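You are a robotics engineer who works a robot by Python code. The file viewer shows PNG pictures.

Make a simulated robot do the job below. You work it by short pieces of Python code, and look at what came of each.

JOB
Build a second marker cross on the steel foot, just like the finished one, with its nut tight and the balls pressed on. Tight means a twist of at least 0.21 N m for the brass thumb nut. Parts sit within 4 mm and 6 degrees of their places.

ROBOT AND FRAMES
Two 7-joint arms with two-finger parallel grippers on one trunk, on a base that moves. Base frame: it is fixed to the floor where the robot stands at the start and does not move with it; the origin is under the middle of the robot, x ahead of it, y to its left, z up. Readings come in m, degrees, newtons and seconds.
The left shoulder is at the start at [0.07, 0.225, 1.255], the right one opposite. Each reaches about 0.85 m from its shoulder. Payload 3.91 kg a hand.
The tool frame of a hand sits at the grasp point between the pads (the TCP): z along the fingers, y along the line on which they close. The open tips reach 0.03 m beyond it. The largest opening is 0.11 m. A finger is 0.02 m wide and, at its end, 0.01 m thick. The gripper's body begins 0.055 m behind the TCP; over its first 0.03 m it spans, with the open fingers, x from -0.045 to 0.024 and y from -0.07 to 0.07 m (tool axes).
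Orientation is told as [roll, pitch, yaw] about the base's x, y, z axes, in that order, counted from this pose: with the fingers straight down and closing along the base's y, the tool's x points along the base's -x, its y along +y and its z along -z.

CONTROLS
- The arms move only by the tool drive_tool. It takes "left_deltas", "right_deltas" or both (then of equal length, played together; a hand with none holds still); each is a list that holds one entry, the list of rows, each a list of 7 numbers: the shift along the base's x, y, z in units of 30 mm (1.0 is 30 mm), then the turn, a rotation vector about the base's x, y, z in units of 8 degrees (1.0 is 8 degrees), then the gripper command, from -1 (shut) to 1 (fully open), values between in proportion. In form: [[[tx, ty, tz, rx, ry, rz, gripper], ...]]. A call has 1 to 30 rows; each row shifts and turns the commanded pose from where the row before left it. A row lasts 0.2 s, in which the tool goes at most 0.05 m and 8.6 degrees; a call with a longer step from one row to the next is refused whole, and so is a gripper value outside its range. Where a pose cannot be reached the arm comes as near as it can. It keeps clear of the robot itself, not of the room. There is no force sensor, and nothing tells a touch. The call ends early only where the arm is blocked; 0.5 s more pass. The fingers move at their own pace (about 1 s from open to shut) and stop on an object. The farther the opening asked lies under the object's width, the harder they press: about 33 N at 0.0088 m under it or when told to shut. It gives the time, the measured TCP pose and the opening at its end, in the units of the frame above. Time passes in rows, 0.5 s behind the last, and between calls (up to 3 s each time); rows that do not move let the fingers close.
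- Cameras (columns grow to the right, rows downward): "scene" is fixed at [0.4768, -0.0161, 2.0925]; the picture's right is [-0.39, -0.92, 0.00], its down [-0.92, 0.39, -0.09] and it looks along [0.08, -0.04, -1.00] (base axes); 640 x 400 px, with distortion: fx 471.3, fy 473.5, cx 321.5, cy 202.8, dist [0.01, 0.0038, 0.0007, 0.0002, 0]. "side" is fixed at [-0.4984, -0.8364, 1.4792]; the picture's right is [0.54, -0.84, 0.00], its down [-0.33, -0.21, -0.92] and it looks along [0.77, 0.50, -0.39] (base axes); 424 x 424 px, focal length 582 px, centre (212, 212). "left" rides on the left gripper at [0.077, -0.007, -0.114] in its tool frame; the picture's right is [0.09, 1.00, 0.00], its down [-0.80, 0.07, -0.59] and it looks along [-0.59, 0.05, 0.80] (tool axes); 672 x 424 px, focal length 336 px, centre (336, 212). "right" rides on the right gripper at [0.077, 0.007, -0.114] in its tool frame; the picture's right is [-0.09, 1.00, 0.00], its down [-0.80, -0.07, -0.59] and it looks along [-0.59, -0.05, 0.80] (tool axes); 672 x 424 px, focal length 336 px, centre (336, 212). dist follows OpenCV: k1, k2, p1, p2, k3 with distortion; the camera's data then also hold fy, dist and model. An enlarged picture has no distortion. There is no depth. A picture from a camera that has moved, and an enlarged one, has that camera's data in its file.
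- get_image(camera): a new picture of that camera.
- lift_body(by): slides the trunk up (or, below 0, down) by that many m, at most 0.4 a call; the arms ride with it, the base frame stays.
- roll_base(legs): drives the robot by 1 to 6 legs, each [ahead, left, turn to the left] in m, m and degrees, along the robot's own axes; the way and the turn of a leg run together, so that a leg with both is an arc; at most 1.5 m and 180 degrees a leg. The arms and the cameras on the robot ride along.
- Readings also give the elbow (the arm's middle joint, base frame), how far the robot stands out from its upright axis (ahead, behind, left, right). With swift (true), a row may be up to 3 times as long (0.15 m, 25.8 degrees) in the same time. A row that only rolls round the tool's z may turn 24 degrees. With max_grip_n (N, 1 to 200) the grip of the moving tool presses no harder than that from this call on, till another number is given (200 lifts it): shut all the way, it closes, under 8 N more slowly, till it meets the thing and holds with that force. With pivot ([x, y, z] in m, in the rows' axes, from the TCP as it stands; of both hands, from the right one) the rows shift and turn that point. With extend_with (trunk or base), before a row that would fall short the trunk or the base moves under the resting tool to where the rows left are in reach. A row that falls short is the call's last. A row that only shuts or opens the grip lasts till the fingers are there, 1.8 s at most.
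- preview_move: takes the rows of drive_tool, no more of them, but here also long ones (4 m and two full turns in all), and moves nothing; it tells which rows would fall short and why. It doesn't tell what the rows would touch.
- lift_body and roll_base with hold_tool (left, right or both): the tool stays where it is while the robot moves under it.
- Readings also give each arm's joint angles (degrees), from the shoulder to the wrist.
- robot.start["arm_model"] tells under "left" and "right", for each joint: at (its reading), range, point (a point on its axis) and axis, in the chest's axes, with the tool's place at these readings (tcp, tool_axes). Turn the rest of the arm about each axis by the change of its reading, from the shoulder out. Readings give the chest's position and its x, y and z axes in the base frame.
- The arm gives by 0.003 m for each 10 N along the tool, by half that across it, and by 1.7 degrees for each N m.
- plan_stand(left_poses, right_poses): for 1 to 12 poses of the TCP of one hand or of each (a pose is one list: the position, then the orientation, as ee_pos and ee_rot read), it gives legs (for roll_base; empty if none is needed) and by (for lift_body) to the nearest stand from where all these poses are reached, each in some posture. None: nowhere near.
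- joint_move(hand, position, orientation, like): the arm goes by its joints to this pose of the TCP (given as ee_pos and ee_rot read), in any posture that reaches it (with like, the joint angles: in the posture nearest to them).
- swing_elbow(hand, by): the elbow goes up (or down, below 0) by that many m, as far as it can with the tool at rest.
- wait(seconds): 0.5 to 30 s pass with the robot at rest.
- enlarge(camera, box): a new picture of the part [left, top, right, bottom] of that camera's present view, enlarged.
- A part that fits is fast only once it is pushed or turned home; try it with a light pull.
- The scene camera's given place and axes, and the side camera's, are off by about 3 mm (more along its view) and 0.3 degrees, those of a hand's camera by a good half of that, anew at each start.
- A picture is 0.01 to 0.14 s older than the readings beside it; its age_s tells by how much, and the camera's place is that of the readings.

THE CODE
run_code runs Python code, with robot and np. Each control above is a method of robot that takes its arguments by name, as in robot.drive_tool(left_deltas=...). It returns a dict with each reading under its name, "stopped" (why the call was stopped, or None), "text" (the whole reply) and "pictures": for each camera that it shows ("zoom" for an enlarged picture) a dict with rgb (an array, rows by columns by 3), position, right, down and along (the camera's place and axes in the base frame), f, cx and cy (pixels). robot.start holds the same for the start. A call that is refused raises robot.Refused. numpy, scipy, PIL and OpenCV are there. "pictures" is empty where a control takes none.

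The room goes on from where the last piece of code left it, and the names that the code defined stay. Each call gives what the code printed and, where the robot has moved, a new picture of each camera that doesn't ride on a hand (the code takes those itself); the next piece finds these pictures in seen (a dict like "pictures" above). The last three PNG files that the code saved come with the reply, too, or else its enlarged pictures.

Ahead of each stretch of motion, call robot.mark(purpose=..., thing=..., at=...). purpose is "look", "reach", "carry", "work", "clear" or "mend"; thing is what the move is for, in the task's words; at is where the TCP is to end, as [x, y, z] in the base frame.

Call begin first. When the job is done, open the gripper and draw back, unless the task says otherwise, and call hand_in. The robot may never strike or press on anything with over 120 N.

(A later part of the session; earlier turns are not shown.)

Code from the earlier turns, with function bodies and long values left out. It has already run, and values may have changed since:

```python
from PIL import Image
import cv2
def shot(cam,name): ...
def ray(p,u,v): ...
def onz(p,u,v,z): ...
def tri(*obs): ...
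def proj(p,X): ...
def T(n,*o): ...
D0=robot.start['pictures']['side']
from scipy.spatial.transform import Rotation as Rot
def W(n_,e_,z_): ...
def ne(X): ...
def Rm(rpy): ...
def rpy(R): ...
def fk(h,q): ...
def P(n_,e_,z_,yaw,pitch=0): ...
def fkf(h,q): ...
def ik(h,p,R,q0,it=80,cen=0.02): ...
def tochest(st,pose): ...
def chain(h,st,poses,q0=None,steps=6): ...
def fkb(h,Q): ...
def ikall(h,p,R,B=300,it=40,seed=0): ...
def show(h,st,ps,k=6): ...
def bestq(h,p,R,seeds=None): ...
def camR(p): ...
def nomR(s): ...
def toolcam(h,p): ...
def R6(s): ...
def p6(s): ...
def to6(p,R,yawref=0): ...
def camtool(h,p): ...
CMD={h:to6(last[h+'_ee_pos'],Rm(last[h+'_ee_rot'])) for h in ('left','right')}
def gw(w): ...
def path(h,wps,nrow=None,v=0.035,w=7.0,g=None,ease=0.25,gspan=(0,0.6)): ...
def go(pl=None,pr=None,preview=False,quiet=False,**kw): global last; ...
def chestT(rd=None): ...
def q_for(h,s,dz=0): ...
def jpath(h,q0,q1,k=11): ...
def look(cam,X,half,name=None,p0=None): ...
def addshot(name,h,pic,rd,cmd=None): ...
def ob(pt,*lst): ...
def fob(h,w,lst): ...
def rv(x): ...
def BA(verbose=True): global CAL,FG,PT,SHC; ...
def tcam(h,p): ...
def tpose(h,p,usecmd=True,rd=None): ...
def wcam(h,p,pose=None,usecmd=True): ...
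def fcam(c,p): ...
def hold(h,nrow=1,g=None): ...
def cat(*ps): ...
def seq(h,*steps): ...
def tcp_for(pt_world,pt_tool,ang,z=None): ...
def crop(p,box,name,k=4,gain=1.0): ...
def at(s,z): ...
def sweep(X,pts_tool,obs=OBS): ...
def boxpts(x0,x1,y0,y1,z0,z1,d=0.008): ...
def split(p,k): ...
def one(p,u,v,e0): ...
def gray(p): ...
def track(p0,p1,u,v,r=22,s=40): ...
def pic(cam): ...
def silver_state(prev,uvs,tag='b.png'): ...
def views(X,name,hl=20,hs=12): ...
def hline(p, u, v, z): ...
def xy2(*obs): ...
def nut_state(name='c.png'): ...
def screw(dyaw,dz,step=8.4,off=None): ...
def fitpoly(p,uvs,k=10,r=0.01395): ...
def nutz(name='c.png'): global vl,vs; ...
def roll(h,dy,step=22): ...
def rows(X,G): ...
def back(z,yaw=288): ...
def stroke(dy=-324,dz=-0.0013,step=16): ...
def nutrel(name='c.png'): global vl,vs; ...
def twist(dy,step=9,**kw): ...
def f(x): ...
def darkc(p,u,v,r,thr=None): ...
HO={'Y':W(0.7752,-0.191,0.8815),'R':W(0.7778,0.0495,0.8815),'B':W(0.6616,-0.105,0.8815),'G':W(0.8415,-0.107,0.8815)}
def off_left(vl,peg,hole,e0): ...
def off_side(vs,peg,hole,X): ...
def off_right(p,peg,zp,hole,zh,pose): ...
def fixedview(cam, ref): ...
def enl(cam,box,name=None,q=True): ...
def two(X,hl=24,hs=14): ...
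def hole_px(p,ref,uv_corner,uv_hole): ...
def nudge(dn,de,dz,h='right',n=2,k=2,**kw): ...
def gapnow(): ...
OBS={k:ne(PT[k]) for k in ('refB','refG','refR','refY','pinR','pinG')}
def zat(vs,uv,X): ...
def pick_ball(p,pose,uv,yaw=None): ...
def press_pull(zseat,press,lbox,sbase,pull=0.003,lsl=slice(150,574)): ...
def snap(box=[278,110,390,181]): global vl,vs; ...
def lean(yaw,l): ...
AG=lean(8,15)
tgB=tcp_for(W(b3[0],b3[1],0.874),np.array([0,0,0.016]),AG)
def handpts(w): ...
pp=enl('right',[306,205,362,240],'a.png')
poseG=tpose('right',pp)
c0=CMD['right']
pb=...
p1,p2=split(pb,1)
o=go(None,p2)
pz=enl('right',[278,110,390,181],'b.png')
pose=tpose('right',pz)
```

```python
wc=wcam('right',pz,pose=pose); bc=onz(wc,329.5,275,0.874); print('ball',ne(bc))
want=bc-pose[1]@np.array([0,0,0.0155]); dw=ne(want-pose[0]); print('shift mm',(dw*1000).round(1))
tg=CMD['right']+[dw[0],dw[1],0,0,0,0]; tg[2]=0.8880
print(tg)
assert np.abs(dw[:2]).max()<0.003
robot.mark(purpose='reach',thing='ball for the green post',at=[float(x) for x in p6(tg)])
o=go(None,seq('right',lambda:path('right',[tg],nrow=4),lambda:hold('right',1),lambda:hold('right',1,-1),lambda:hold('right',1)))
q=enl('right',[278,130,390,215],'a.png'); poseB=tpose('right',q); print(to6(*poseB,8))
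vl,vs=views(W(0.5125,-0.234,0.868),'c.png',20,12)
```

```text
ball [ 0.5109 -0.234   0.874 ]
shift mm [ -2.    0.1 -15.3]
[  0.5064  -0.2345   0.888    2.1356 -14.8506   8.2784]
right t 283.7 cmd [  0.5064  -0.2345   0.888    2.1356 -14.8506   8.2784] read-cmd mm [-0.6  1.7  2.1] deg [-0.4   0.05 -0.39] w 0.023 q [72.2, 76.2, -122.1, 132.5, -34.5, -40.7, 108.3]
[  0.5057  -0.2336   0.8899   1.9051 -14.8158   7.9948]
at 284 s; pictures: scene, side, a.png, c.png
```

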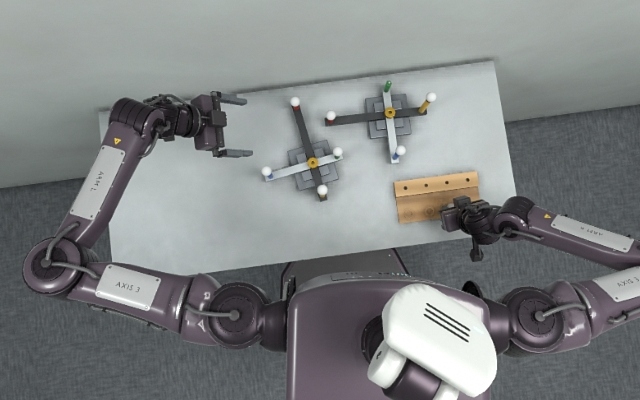

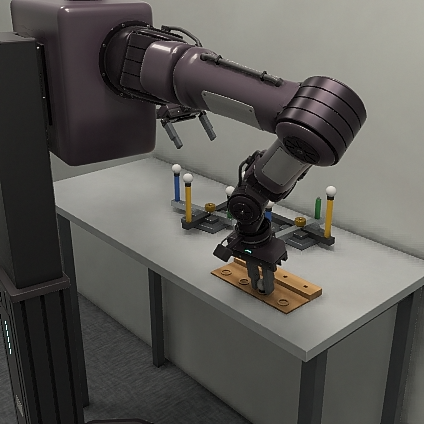

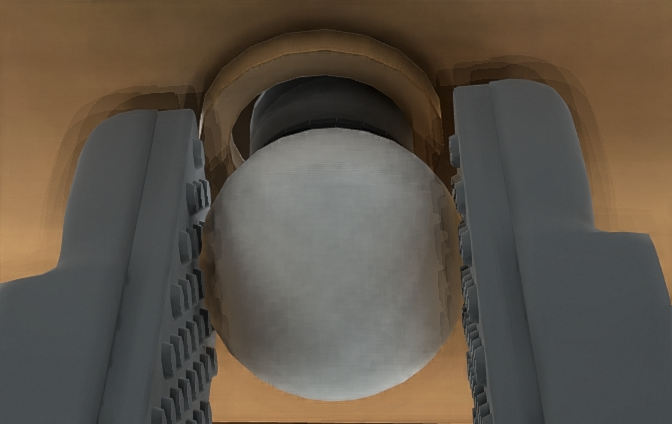

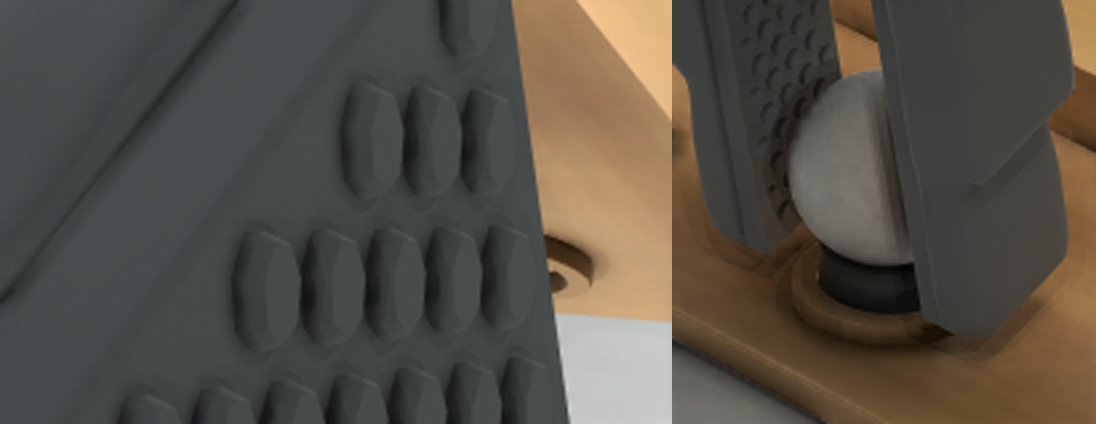

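```python
bw=onz(wcam('right',q,pose=poseB),332,264.5,0.874); bt=poseB[1].T@(bw-poseB[0]); print(ne(bw),bt)
zB0=q
c0=CMD['right']; d=np.array([0.8414,-0.1075])-ne(bw)[:2]
hov=np.r_[to6(*poseB,8)[:2]+d-[-0.0002,0.0005],0.8880+0.0895,AG]; print(hov)
pc=path('right',[at(c0,0.91),np.r_[0.55,-0.226,0.97,AG],np.r_[0.68,-0.175,1.022,AG],np.r_[0.76,-0.122,1.027,AG],np.r_[0.82,-0.109,1.015,AG],at(hov,0.99),hov],nrow=22)
colpts=np.array([bt+R6(c0).T@np.array([a,b,-0.0205]) for a in(-.007,.007) for b in(-.007,.007)])
sweep(pc[0],np.vstack([handpts(0.024),colpts]),OBS)
print(pc[0][:,:3])
o=go(None,pc,preview=True)
```

```text
[ 0.511 -0.233  0.874] [-0.001  -0.0001  0.0167]
[  0.8364  -0.1085   0.9775   2.1356 -14.8506   8.2784]
clear {'refB': 0.288, 'refG': 0.141, 'refR': 0.185, 'refY': 0.194, 'Yball': 0.023, 'Bball': 0.035, 'Rball': 0.115, 'Gpin': 0.002} n max 0.873
[[ 0.5064 -0.2345  0.888 ]
 [ 0.5064 -0.2345  0.8906]
 [ 0.5064 -0.2345  0.8982]
 [ 0.5064 -0.2345  0.9101]
 [ 0.5102 -0.2339  0.9259]
 [ 0.5233 -0.2315  0.9455]
 [ 0.544  -0.2274  0.9654]
 [ 0.5637 -0.2223  0.9794]
 [ 0.586  -0.2152  0.992 ]
 [ 0.6102 -0.2061  1.0032]
 [ 0.6354 -0.1958  1.0123]
 [ 0.6604 -0.1846  1.0189]
 [ 0.684  -0.1729  1.0224]
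 [ 0.7062 -0.1574  1.0245]
 [ 0.7281 -0.1401  1.0261]
 [ 0.7508 -0.1257  1.0269]
 [ 0.7763 -0.1172  1.026 ]
 [ 0.8042 -0.1109  1.0207]
 [ 0.8222 -0.1089  1.0137]
 [ 0.8338 -0.1086  0.9994]
 [ 0.8364 -0.1085  0.9875]
 [ 0.8364 -0.1085  0.9801]
 [ 0.8364 -0.1085  0.9775]]
right_deltas 22 max step 0.029082465357321848 0.0
every row is in reach
at 284 s; pictures: scene, side
```

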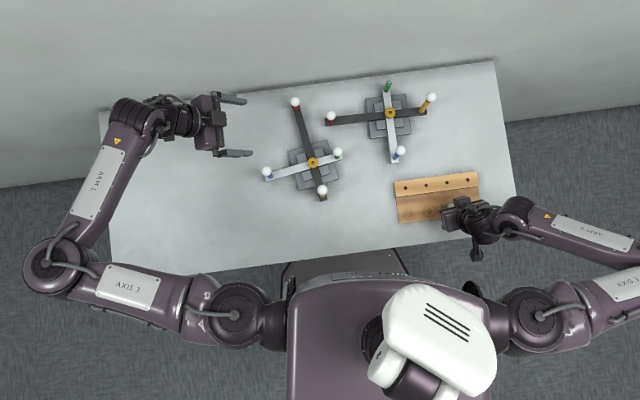

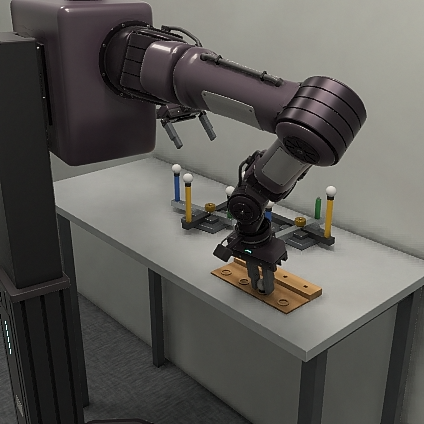

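```python
robot.mark(purpose='carry',thing='ball for the green post',at=[float(x) for x in p6(at(hov,0.967))])
o=go(None,pc)
pz=enl('right',[278,110,390,181],'b.png'); pose=tpose('right',pz); print(to6(*pose,8))
q=enl('right',[278,130,390,215]); print(track(zB0,q,330,135,r=45,s=30))
vl,vs=views(W(0.8414,-0.1075,0.942),'c.png',20,12); lbox,sbox=vl['box'],vs['box']
```

```text
right t 289.1 cmd [  0.8364  -0.1085   0.9775   2.1356 -14.8506   8.2784] read-cmd mm [-0.3  1.3  0.7] deg [-0.4   0.05 -0.39] w 0.023 q [87.5, 19.0, -103.6, 74.7, -63.9, -8.3, 129.0]
[  0.836   -0.1077   0.9784   1.9092 -14.812    8.0268]
(np.float64(329.7591236680746), np.float64(134.39013522863388), 0.9864946007728577)
at 289 s; pictures: scene, side, b.png, c.png
```

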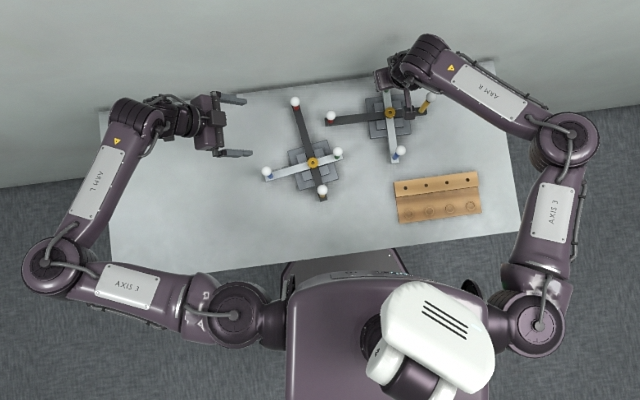

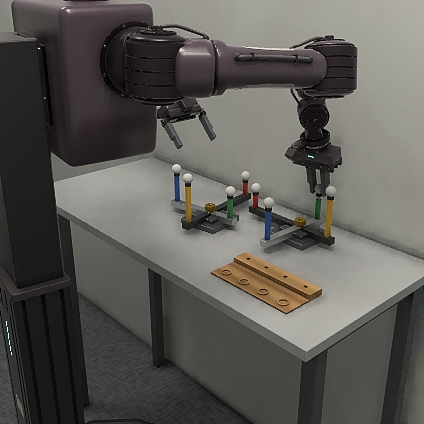

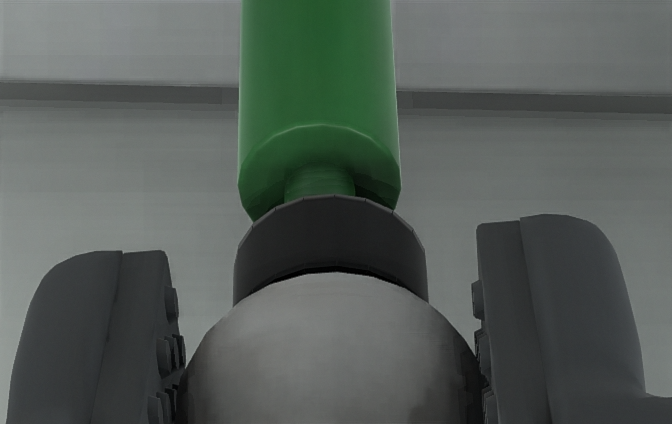

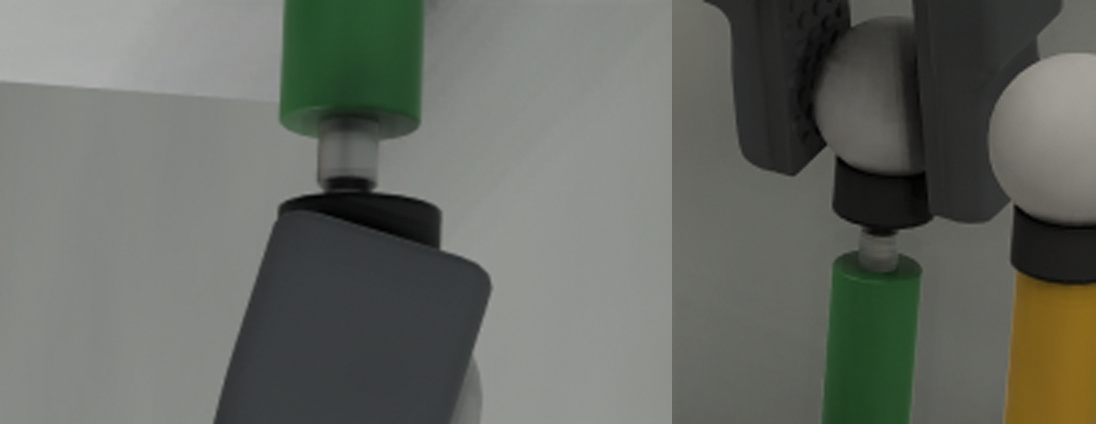

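```python
off_left(vl,(360.5,210),(347.5,186),-0.1075)
off_side(vs,(211.5,215),(206.5,233),W(0.8414,-0.1075,0.94))
col=bt+pose[1].T@np.array([0,0,-0.0205]); print(col)
off_right(pz,(330.5,262),col[2],(320,183),0.9317,pose)
Image.fromarray(vs['rgb'][140:300,130:290]).resize((800,800),Image.LANCZOS).save('a.png')
```

```text
left: hole-peg n -1.38 mm, gap 2.3 mm [ 0.8426 -0.1075  0.9396]
side: hole-peg along [-0.6  0.8] 0.56 mm
[ 0.0043 -0.0001  0.0365]
right: hole-peg [  0.39  -0.7  -10.52]
at 289 s; pictures: a.png
```

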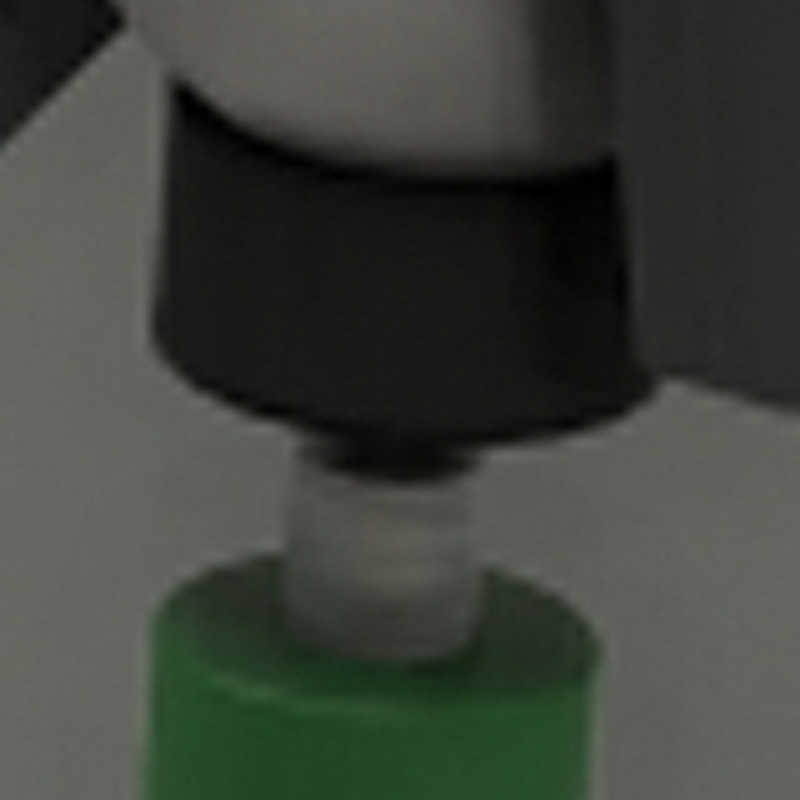

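```python
o=nudge(-1.2,-0.6,-0.8)
pz=snap([278,110,390,181]); pose=tpose('right',pz); print(to6(*pose,8))
```

```text
right t 290.0 cmd [  0.8352  -0.1091   0.9767   2.1356 -14.8506   8.2784] read-cmd mm [0.2 0.9 1.2] deg [-0.4   0.05 -0.39] w 0.023 q [87.5, 19.3, -103.5, 75.1, -64.0, -8.4, 129.1]
[  0.835   -0.1079   0.9783   1.8863 -14.8293   8.0068]
at 290 s; pictures: scene, side, b.png, c.png
```

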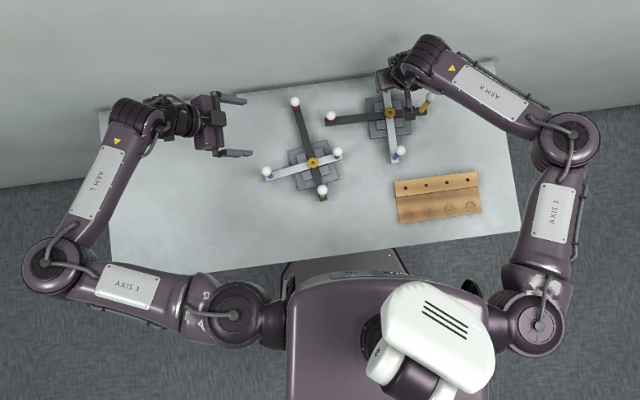

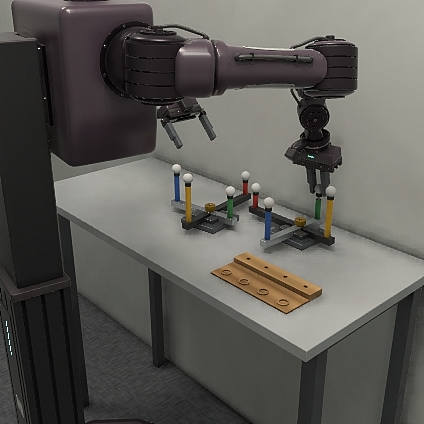

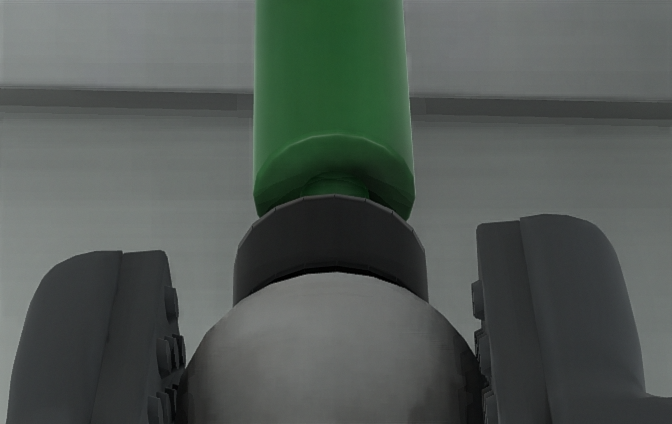

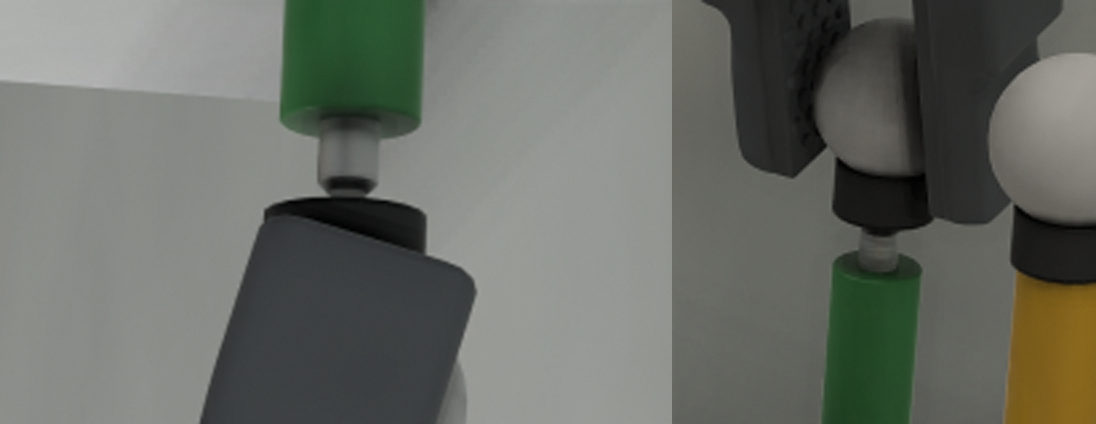

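```python
o=nudge(0.1,0.35,-5.5,n=4,k=1)
pz=snap([278,110,390,181]); pose=tpose('right',pz); print(to6(*pose,8))
q=enl('right',[278,130,390,215]); print(track(zB0,q,330,135,r=45,s=30))
```

```text
right t 291.1 cmd [  0.8353  -0.1088   0.9712   2.1356 -14.8506   8.2784] read-cmd mm [-0.1  0.8  1.6] deg [-0.4   0.05 -0.39] w 0.023 q [86.9, 19.1, -103.7, 74.6, -63.4, -8.7, 128.8]
[  0.8352  -0.1083   0.9725   1.8816 -14.8261   8.0358]
(np.float64(329.7837204039097), np.float64(134.4024710059166), 0.9867929816246033)
at 291 s; pictures: scene, side, b.png, c.png
```

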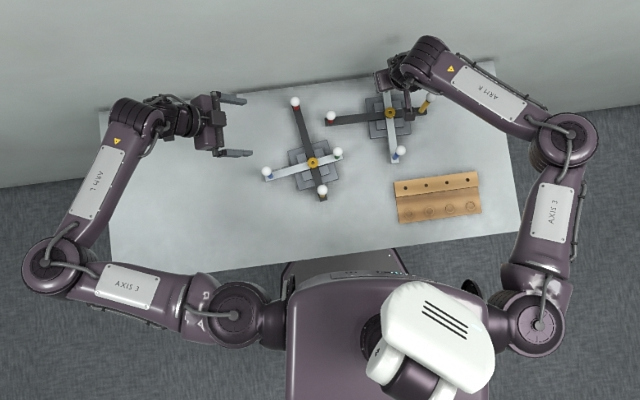

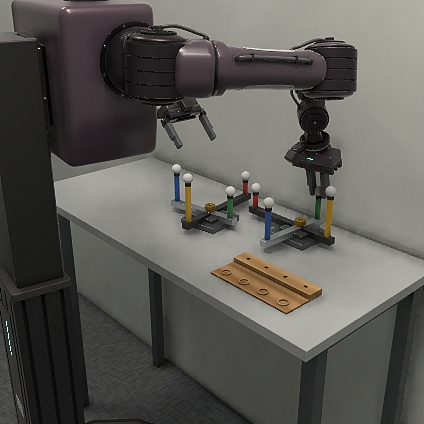

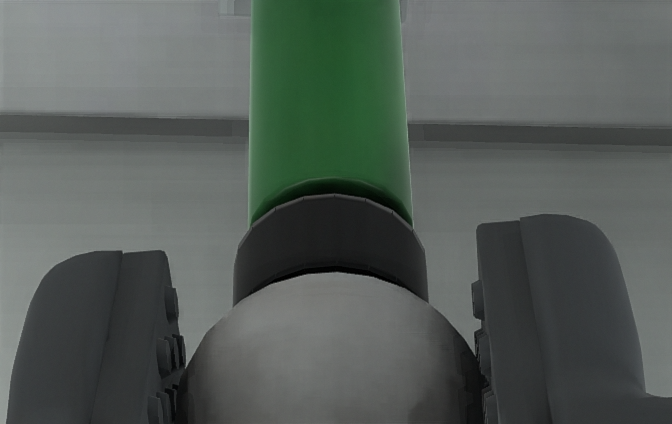

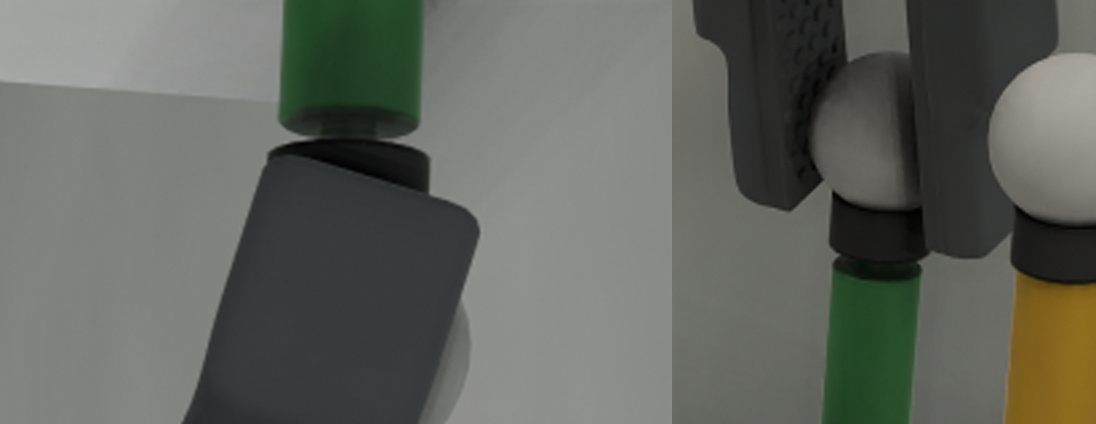

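```python
vl2,vs2=views(W(0.8412,-0.107,0.912),'c.png',42,20)
robot.mark(purpose='work',thing='ball on the green post',at=[float(x) for x in p6(at(CMD['right'],0.9676))])
press_pull(0.9676,0.0037,vl2['box'],('side',vs2['box']))
q=enl('right',[278,130,390,215]); print(track(zB0,q,330,135,r=45,s=30))
```

```text
right t 292.4 cmd [  0.8353  -0.1088   0.9639   2.1356 -14.8506   8.2784] read-cmd mm [0.7 0.4 6.4] deg [-0.28 -0.04 -0.36] w 0.023 q [86.4, 19.1, -103.8, 74.1, -62.8, -8.8, 128.3]
pressed [  0.8361  -0.1086   0.9707   1.9016 -14.9289   7.9069]
right t 293.4 cmd [  0.8353  -0.1088   0.9706   2.1356 -14.8506   8.2784] read-cmd mm [0.1 1.  2.4] deg [-0.42  0.15 -0.4 ] w 0.023 q [86.7, 19.1, -103.5, 74.3, -63.4, -8.7, 128.5]
(np.float64(329.65899339318275), np.float64(134.42081546783447), 0.9872013330459595)
at 293 s; pictures: scene, side, c.png, a.png
```

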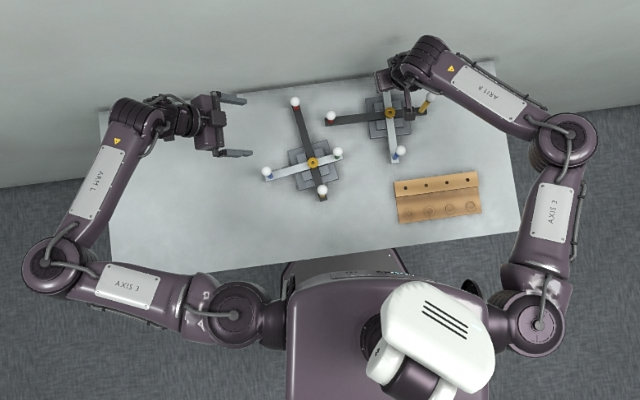

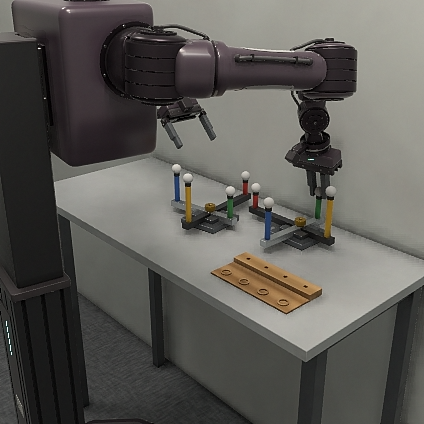

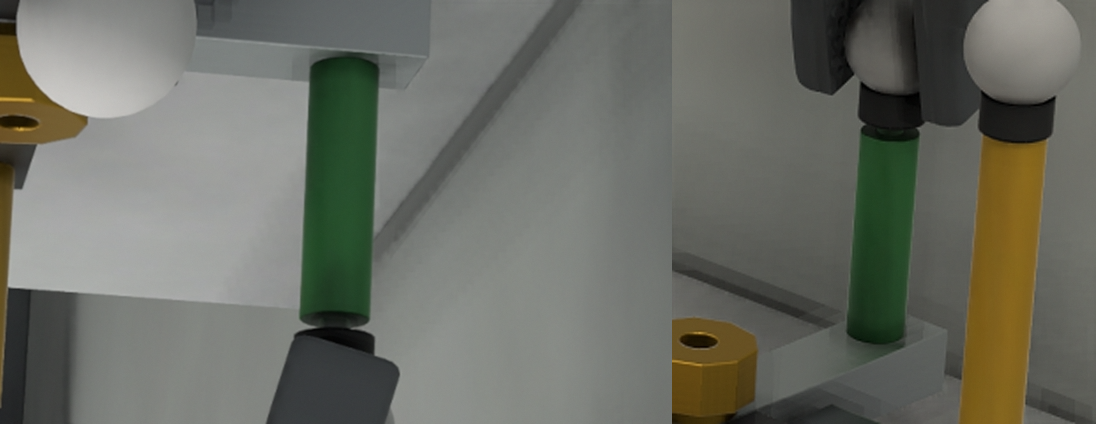

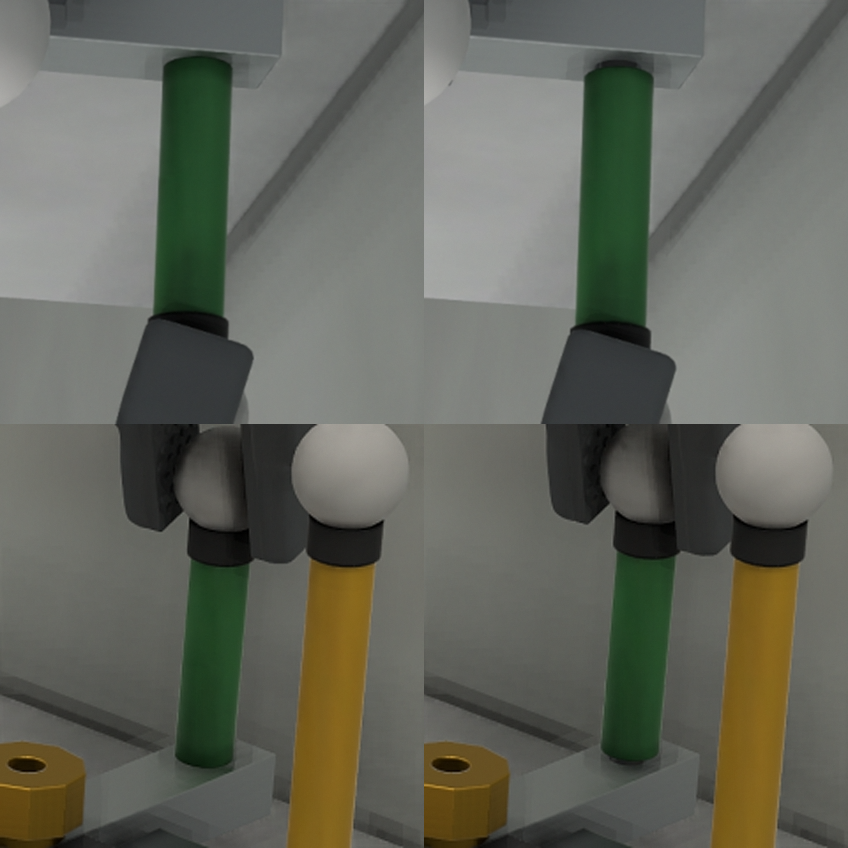

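```python
c0=CMD['right']
robot.mark(purpose='work',thing='ball on the green post',at=[float(x) for x in p6(at(c0,0.9672))])
o=go(None,seq('right',lambda:path('right',[at(c0,0.9672)],nrow=2),lambda:hold('right',1)))
robot.mark(purpose='clear',thing='ball on the green post',at=[float(x) for x in p6(at(c0,0.9672))])
o=go(None,hold('right',1,gw(0.05)))
vl,vs=views(W(0.8414,-0.1075,0.942),'c.png',20,12)
vl2,vs2=views(W(0.8412,-0.107,0.912),'a.png',42,20)
shot('right','b.png');
```

```text
right t 294.2 cmd [  0.8353  -0.1088   0.9672   2.1356 -14.8506   8.2784] read-cmd mm [ 1.  -0.2  3.5] deg [-0.49 -0.07 -0.42] w 0.023 q [86.4, 19.1, -103.6, 74.5, -63.1, -9.2, 128.5]
right t 295.1 cmd [  0.8353  -0.1088   0.9672   2.1356 -14.8506   8.2784] read-cmd mm [0.  1.5 2.1] deg [ 0.01 -0.1  -0.38] w 0.05 q [86.2, 19.4, -103.5, 74.6, -62.7, -9.0, 128.3]
at 295 s; pictures: scene, side, c.png, a.png, b.png
```

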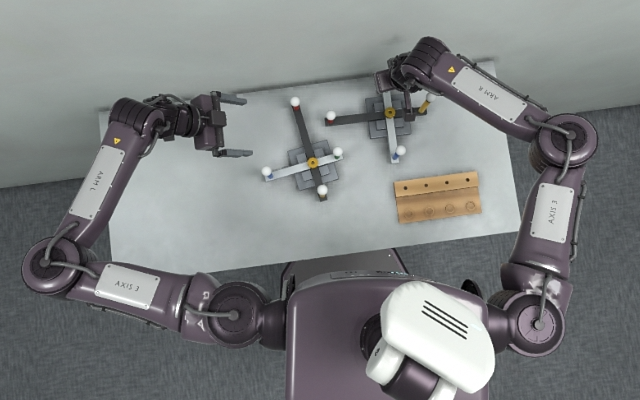

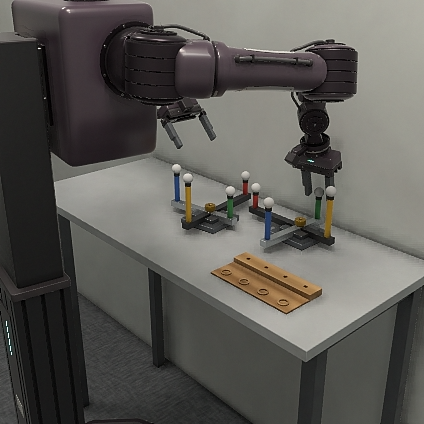

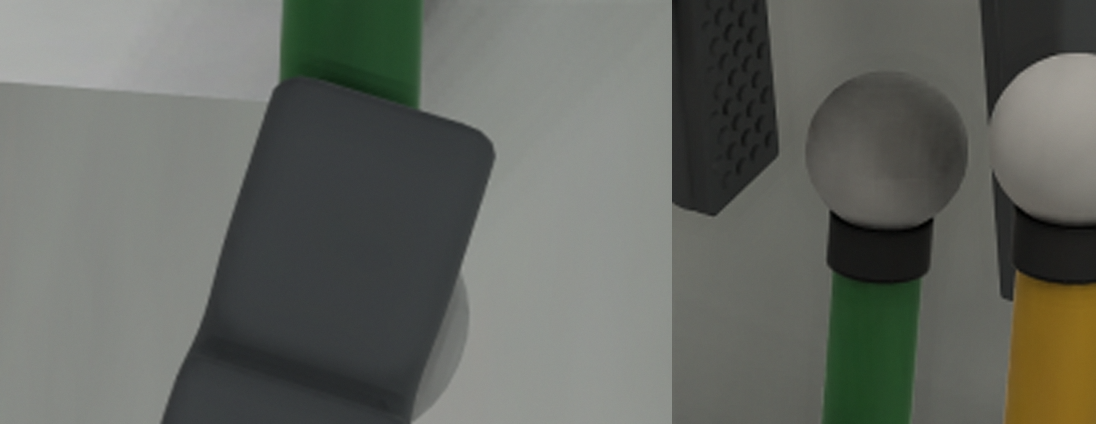

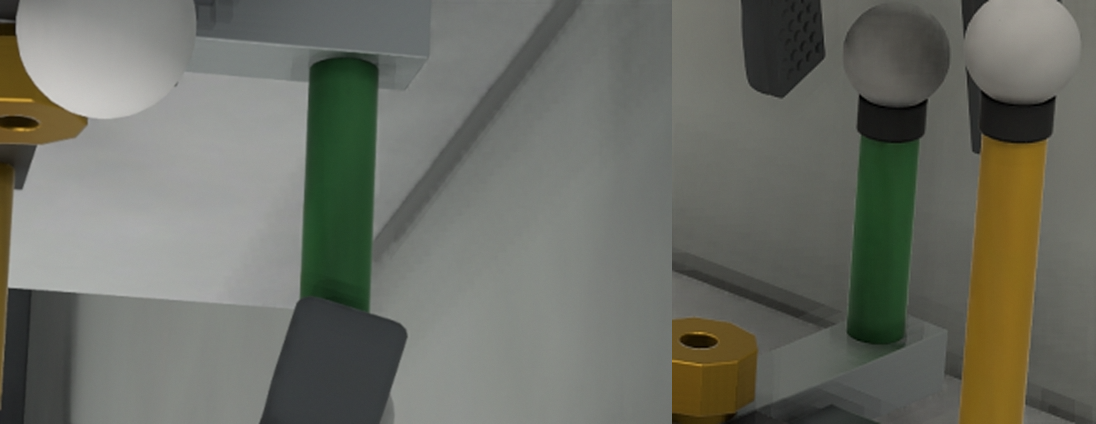

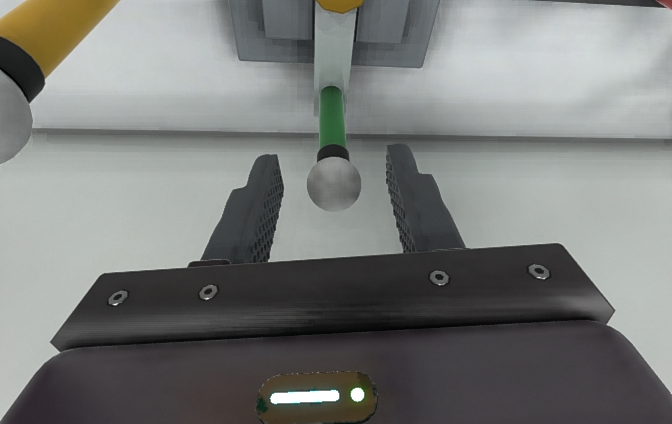

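```python
print('green ball z',zat(vs,(887-672,150),W(0.8414,-0.1075,0.95)))
c0=CMD['right']
OBS.pop('Gpin',None); OBS['Gball']=np.array([0.8414,-0.1075,0.9536])
end=np.r_[0.64,-0.30,1.13,AG]
pw=path('right',[at(c0,1.0),np.r_[0.81,-0.118,1.055,AG],np.r_[0.73,-0.20,1.11,AG],end],nrow=14,g=1.0,gspan=(0.4,0.9))
sweep(pw[0][:6],handpts(0.05),OBS); sweep(pw[0][5:],handpts(0.11),OBS)
print(pw[0][:,:3],pw[1])
o=go(None,pw,preview=True)
```

```text
green ball z 0.9529725879423884
clear {'refB': 0.287, 'refG': 0.136, 'refR': 0.18, 'refY': 0.225, 'Yball': 0.023, 'Bball': 0.069, 'Rball': 0.108, 'Gball': 0.012} n max 0.872
clear {'refB': 0.301, 'refG': 0.154, 'refR': 0.199, 'refY': 0.239, 'Yball': 0.038, 'Bball': 0.11, 'Rball': 0.129, 'Gball': 0.087} n max 0.838
[[ 0.8353 -0.1088  0.9672]
 [ 0.8353 -0.1088  0.9722]
 [ 0.8353 -0.1088  0.9868]
 [ 0.834  -0.1092  1.0104]
 [ 0.819  -0.1143  1.0426]
 [ 0.8012 -0.1235  1.065 ]
 [ 0.7809 -0.1426  1.0828]
 [ 0.7584 -0.1678  1.0972]
 [ 0.7357 -0.1938  1.1079]
 [ 0.7138 -0.2174  1.1155]
 [ 0.6916 -0.2416  1.1222]
 [ 0.6692 -0.2667  1.1273]
 [ 0.653  -0.285   1.1294]
 [ 0.6433 -0.2962  1.13  ]
 [ 0.64   -0.3     1.13  ]] [-0.0909 -0.0909 -0.0909 -0.0909 -0.0909 -0.0286  0.1273  0.2831  0.439   0.5948  0.7506  0.9065  1.      1.    ]
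right_deltas 14 max step 0.036716558554759915 0.0
every row is in reach
at 295 s; pictures: scene, side
```

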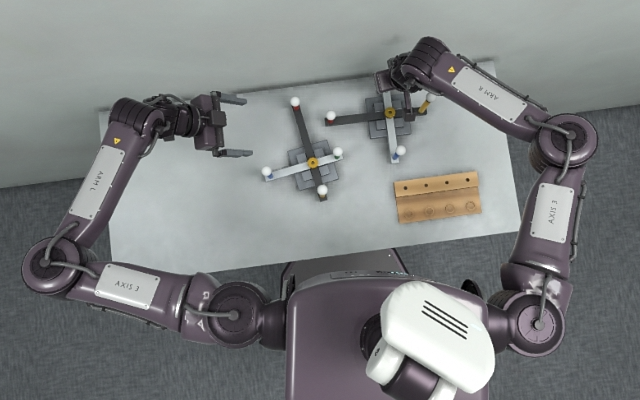

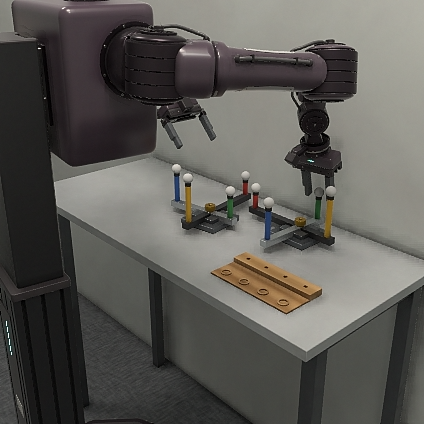

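```python
endL=np.array([0.68,0.34,1.13,-44,0,-90.])
pl=path('left',[CMD['left']+[-0.005,0.015,0.035,0,0,0],endL],nrow=14)
sweep(pl[0],handpts(0.11),OBS)
o=go(pl,pw,preview=True)
if 'every row is in reach' in o['text'] and 'short' not in o['text']:
    robot.mark(purpose='clear',thing='second marker cross',at=[float(x) for x in p6(end)])
    o=go(pl,pw)
    enl('side',[160,150,350,270],'a.png'); enl('scene',[250,70,450,210],'b.png')
```

```text
clear {'refB': 0.045, 'refG': 0.197, 'refR': 0.127, 'refY': 0.163, 'Yball': 0.422, 'Bball': 0.338, 'Rball': 0.202, 'Gball': 0.345} n max 0.822
left_deltas 14 max step 0.01498729823721262 0.0
right_deltas 14 max step 0.036716558554759915 0.0
every row is in reach
left t 298.6 cmd [  0.68   0.34   1.13 -44.     0.   -90.  ] read-cmd mm [-0.7  0.8  0.1] deg [-0.1   0.27 -0.07] w 0.1101 q [92.2, 99.6, -89.8, 110.2, -74.6, 41.5, 25.9]
right t 298.6 cmd [  0.64    -0.3      1.13     2.1356 -14.8506   8.2784] read-cmd mm [-0.1 -0.2  1.7] deg [-0.08 -0.01 -0.31] w 0.1098 q [122.9, 73.8, -113.7, 126.3, -78.8, 3.2, 125.7]
at 299 s; pictures: scene, side, a.png, b.png
```

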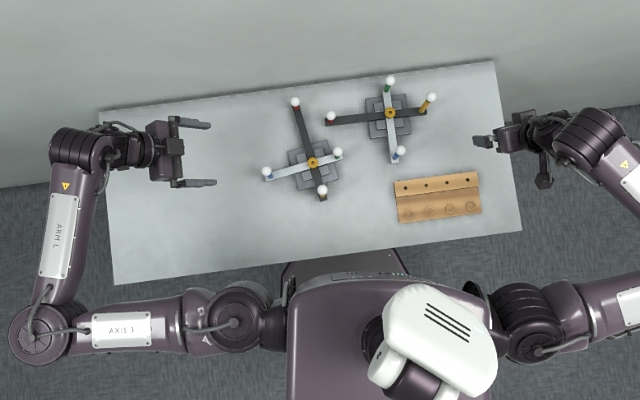

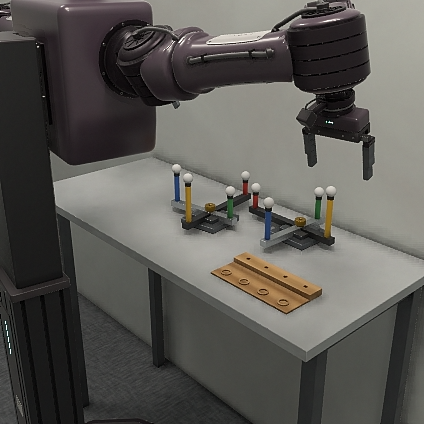

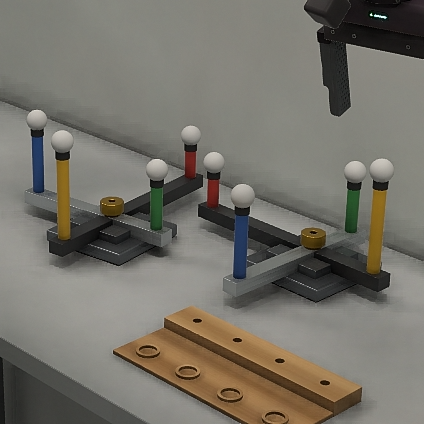

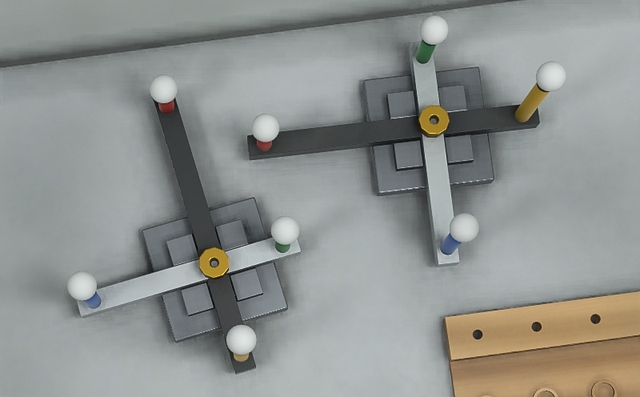

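```python
def ballc(cam,X,h):
    p=look(cam,X,h,p0=fcam(cam,D0)); pc=fcam(cam,p)
    g=cv2.GaussianBlur(cv2.cvtColor(p['rgb'],cv2.COLOR_RGB2GRAY).astype(np.float32),(0,0),2)
    d=X-np.array(pc['position']); zc=d@np.array(pc['along']); u=pc['cx']+pc['f']*d@np.array(pc['right'])/zc; v=pc['cy']+pc['f']*d@np.array(pc['down'])/zc
    r=pc['f']*0.0125/np.linalg.norm(d); gy,gx=np.gradient(g); a=np.linspace(0,2*np.pi,90,endpoint=False); best=(-1,)
    from scipy.ndimage import map_coordinates as mc
    for rr in r*np.array([.96,1,1.04]):
      for du in np.arange(-.5*r,.5*r,1.5):
        dv=np.arange(-.5*r,.5*r,1.5)[:,None]
        xs=u+du+rr*np.cos(a)+0*dv; ys=v+dv+rr*np.sin(a)
        s=np.sqrt(np.abs(mc(gx,[ys,xs],order=1)*np.cos(a)+mc(gy,[ys,xs],order=1)*np.sin(a))).mean(1); j=s.argmax()
        if s[j]>best[0]: best=(s[j],u+du,v+dv[j,0],rr)
    return ray(pc,best[1],best[2])
def tri2(r1,r2):
    A=sum(np.eye(3)-np.outer(d,d)/(d@d) for o,d in (r1,r2)); b=sum((np.eye(3)-np.outer(d,d)/(d@d))@o for o,d in (r1,r2)); return np.linalg.solve(A,b)
new={'R':W(0.7778,0.0491,0.9367),'B':W(0.6613,-0.1043,0.9735),'Y':W(0.775,-0.1905,0.9966),'G':W(0.8412,-0.107,0.9536)}
Rf={k:tri2(ballc('side',PT['ref'+k],10),ballc('scene',PT['ref'+k],12)) for k in new}
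Nw={k:tri2(ballc('side',new[k],10),ballc('scene',new[k],12)) for k in new}
for k in new: print(k,'ref',ne(Rf[k]),'ref moved mm',((Rf[k]-PT['ref'+k])*1000).round(1),'new',ne(Nw[k]))
A=np.array([Rf[k] for k in new]); B=np.array([Nw[k] for k in new]); Ac,Bc=A-A.mean(0),B-B.mean(0)
th=np.arctan2((Ac[:,0]*Bc[:,1]-Ac[:,1]*Bc[:,0]).sum(),(Ac[:,:2]*Bc[:,:2]).sum()); Rz=Rot.from_euler('z',th).as_matrix()
print('turn',np.degrees(th),'resid mm',((Bc-Ac@Rz.T)*1000).round(1),'dz',(B-A)[:,2]*1000)
ims=[]
for X in [HO['R'],HO['B'],HO['Y'],HO['G'],W(0.776,-0.1056,0.885),PT['refnut']-[0,0,0.014]]:
    ims.append(look('side',X,14,p0=fcam('side',D0))['rgb'])
Image.fromarray(np.vstack([np.hstack(ims[:3]),np.hstack(ims[3:])])).save('a.png')
ims=[look('side',X-[0,0,0.012],12,p0=fcam('side',D0))['rgb'][::1,::1] for X in [new[k] for k in 'RBYG']+[PT['ref'+k] for k in 'RBYG']]
Image.fromarray(np.vstack([np.hstack(ims[:4]),np.hstack(ims[4:])])).resize((1272,636),Image.LANCZOS).save('b.png')
print('foot moved',np.linalg.norm((PT['stud']-PT['stud2'])[:2]))
```

```text
R ref [0.831  0.1399 0.9333] ref moved mm [ 8.7  3.6 -3.3] new [0.785  0.0548 0.9332]
B ref [0.6592 0.2288 0.9703] ref moved mm [ 8.2  4.3 -3.2] new [ 0.6683 -0.0992  0.9697]
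Y ref [0.594  0.1011 0.9934] ref moved mm [ 7.8  4.1 -3.1] new [ 0.7823 -0.186   0.993 ]
G ref [0.6889 0.0507 0.95  ] ref moved mm [ 8.3  3.6 -3.5] new [ 0.8488 -0.1021  0.9499]
turn 79.93046029811075 resid mm [[-0.3  0.7  0.2]
 [ 0.3  0.2 -0.3]
 [ 0.   0.  -0.1]
 [-0.  -0.8  0.3]] dz [-0.143  -0.6454 -0.4224 -0.039 ]
foot moved 0.04395705251803022
at 299 s; pictures: a.png, b.png
```

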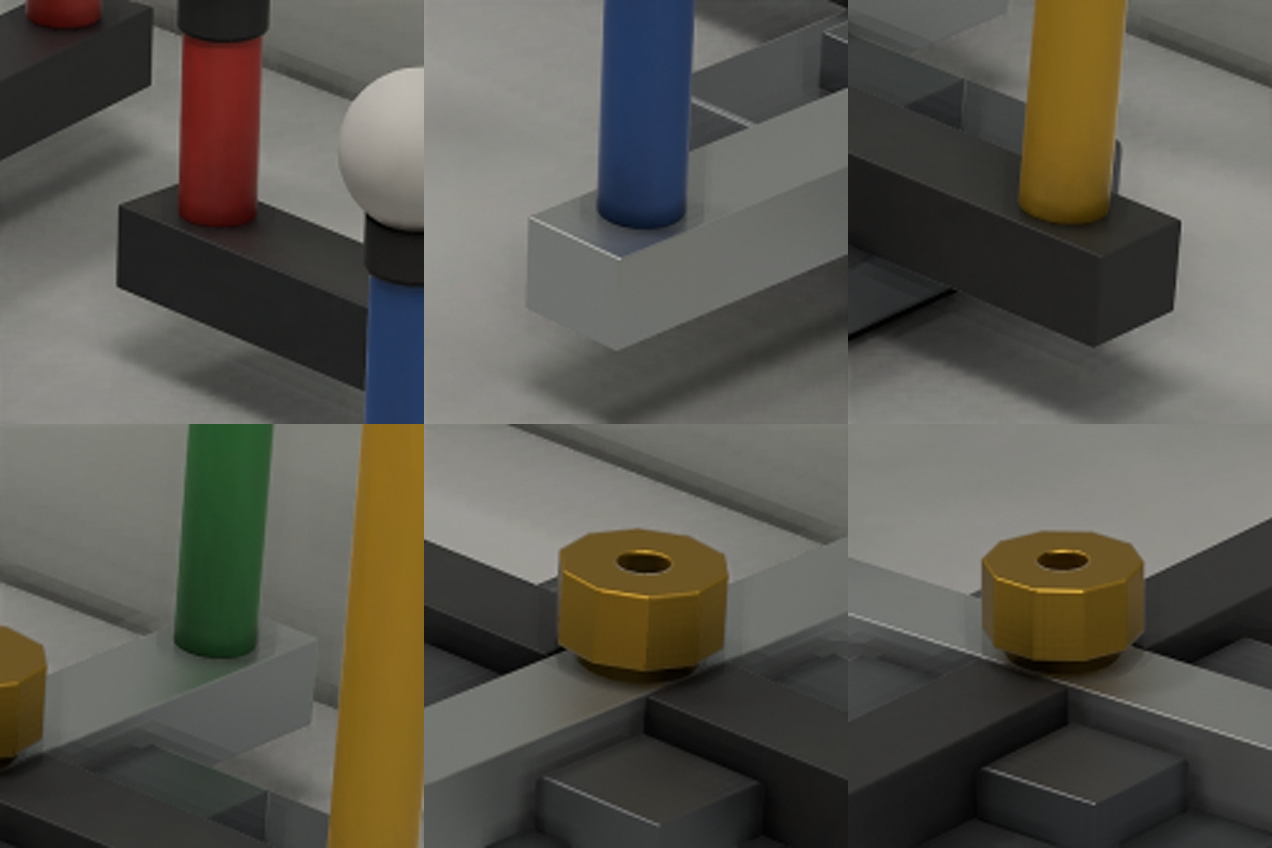

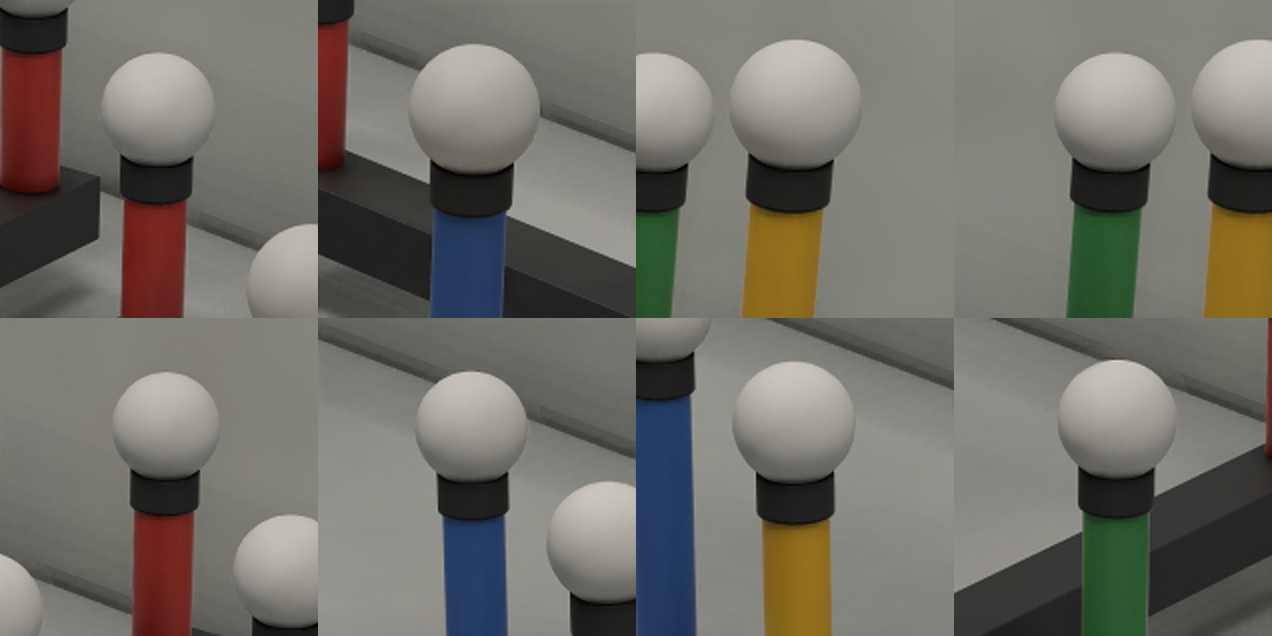

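```python
s0=robot.start['pictures']['scene']; s1=pic('scene')
for nm,(u,v) in {'refR':(295,102),'refB':(266,171),'refY':(322,190),'refG':(338,152),'refnut':(312,162),'rack corner':(398,184)}.items():
    r=track(s1,s0,u,v,r=6,s=8); print(nm,round(r[0]-u,2),round(r[1]-v,2),round(r[2],2))
Image.fromarray(np.vstack([s0['rgb'][60:235,240:500],s1['rgb'][60:235,240:500]])).resize((780,1050),Image.LANCZOS).save('a.png')
print(D0)
```

```text
refR 0.02 0.07 1.0
refB -0.18 -0.21 0.98
refY -0.44 -4.04 0.66
refG -0.04 -0.06 1.0
refnut 0.01 -0.01 1.0
rack corner 0.1 -1.45 0.65
{'position': array([-0.4984, -0.8364,  1.4792]), 'right': array([ 0.5397, -0.8419,  0.    ]), 'down': array([-0.33  , -0.2115, -0.92  ]), 'along': array([ 0.7745,  0.4965, -0.3919]), 'f': 582.5, 'cx': 212.0, 'cy': 212.0, 'age_s': 0.107, 'rgb': array([[[ 20,  19,  21],
        [ 14,  13,  15],
        [ 21,  18,  20],
        ...,
        [176, 175, 166],
        [175, 174, 166],
        [175, 175, 166]],

       [[  0,   0,   0],
        [ 14,  12,  14],
        [ 16,  13,  15],
        ...,
        [175, 173, 165],
        [176, 175, 167],
        [176, 176, 166]],

       [[ 18,  15,  18],
        [ 19,  16,  19],
        [ 15,  13,  15],
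        ...,
        [176, 175, 166],
        [175, 174, 165],
        [176, 175, 165]],

       ...,

       [[ 81,  82,  80],
        [ 87,  87,  86],
        [ 89,  89,  88],
        ...,
        [103, 103,  97],
        [102, 102,  97],
        [102, 103,  97]],

       [[ 79,  80,  78],
        [ 84,  84,  83],
        [ 83,  82,  81],
        ...,
        [102, 101,  95],
        [103, 102,  96],
        [103, 102,  96]],

       [[ 82,  83,  82],
        [ 80,  80,  79],
        [ 75,  75,  73],
        ...,
        [ 99,  99,  92],
        [101, 100,  93],
        [103, 101,  94]]], shape=(424, 424, 3), dtype=uint8)}
at 299 s; pictures: a.png
```

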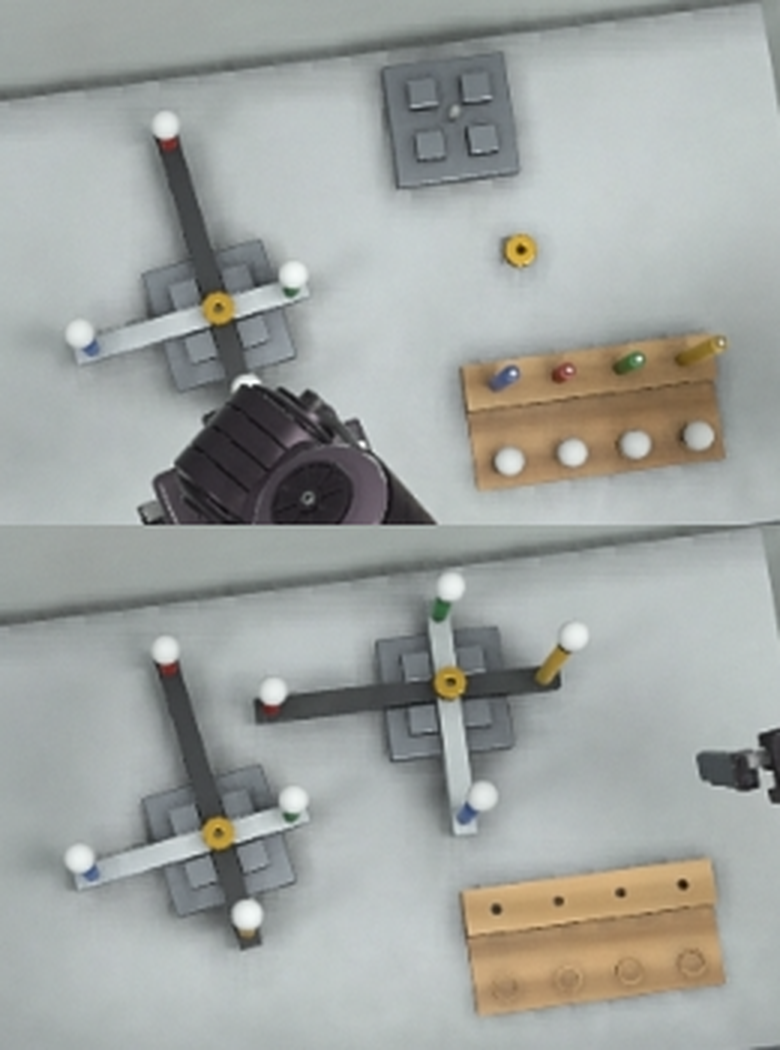

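Request:
hand_in()

```text
Handed in.
```

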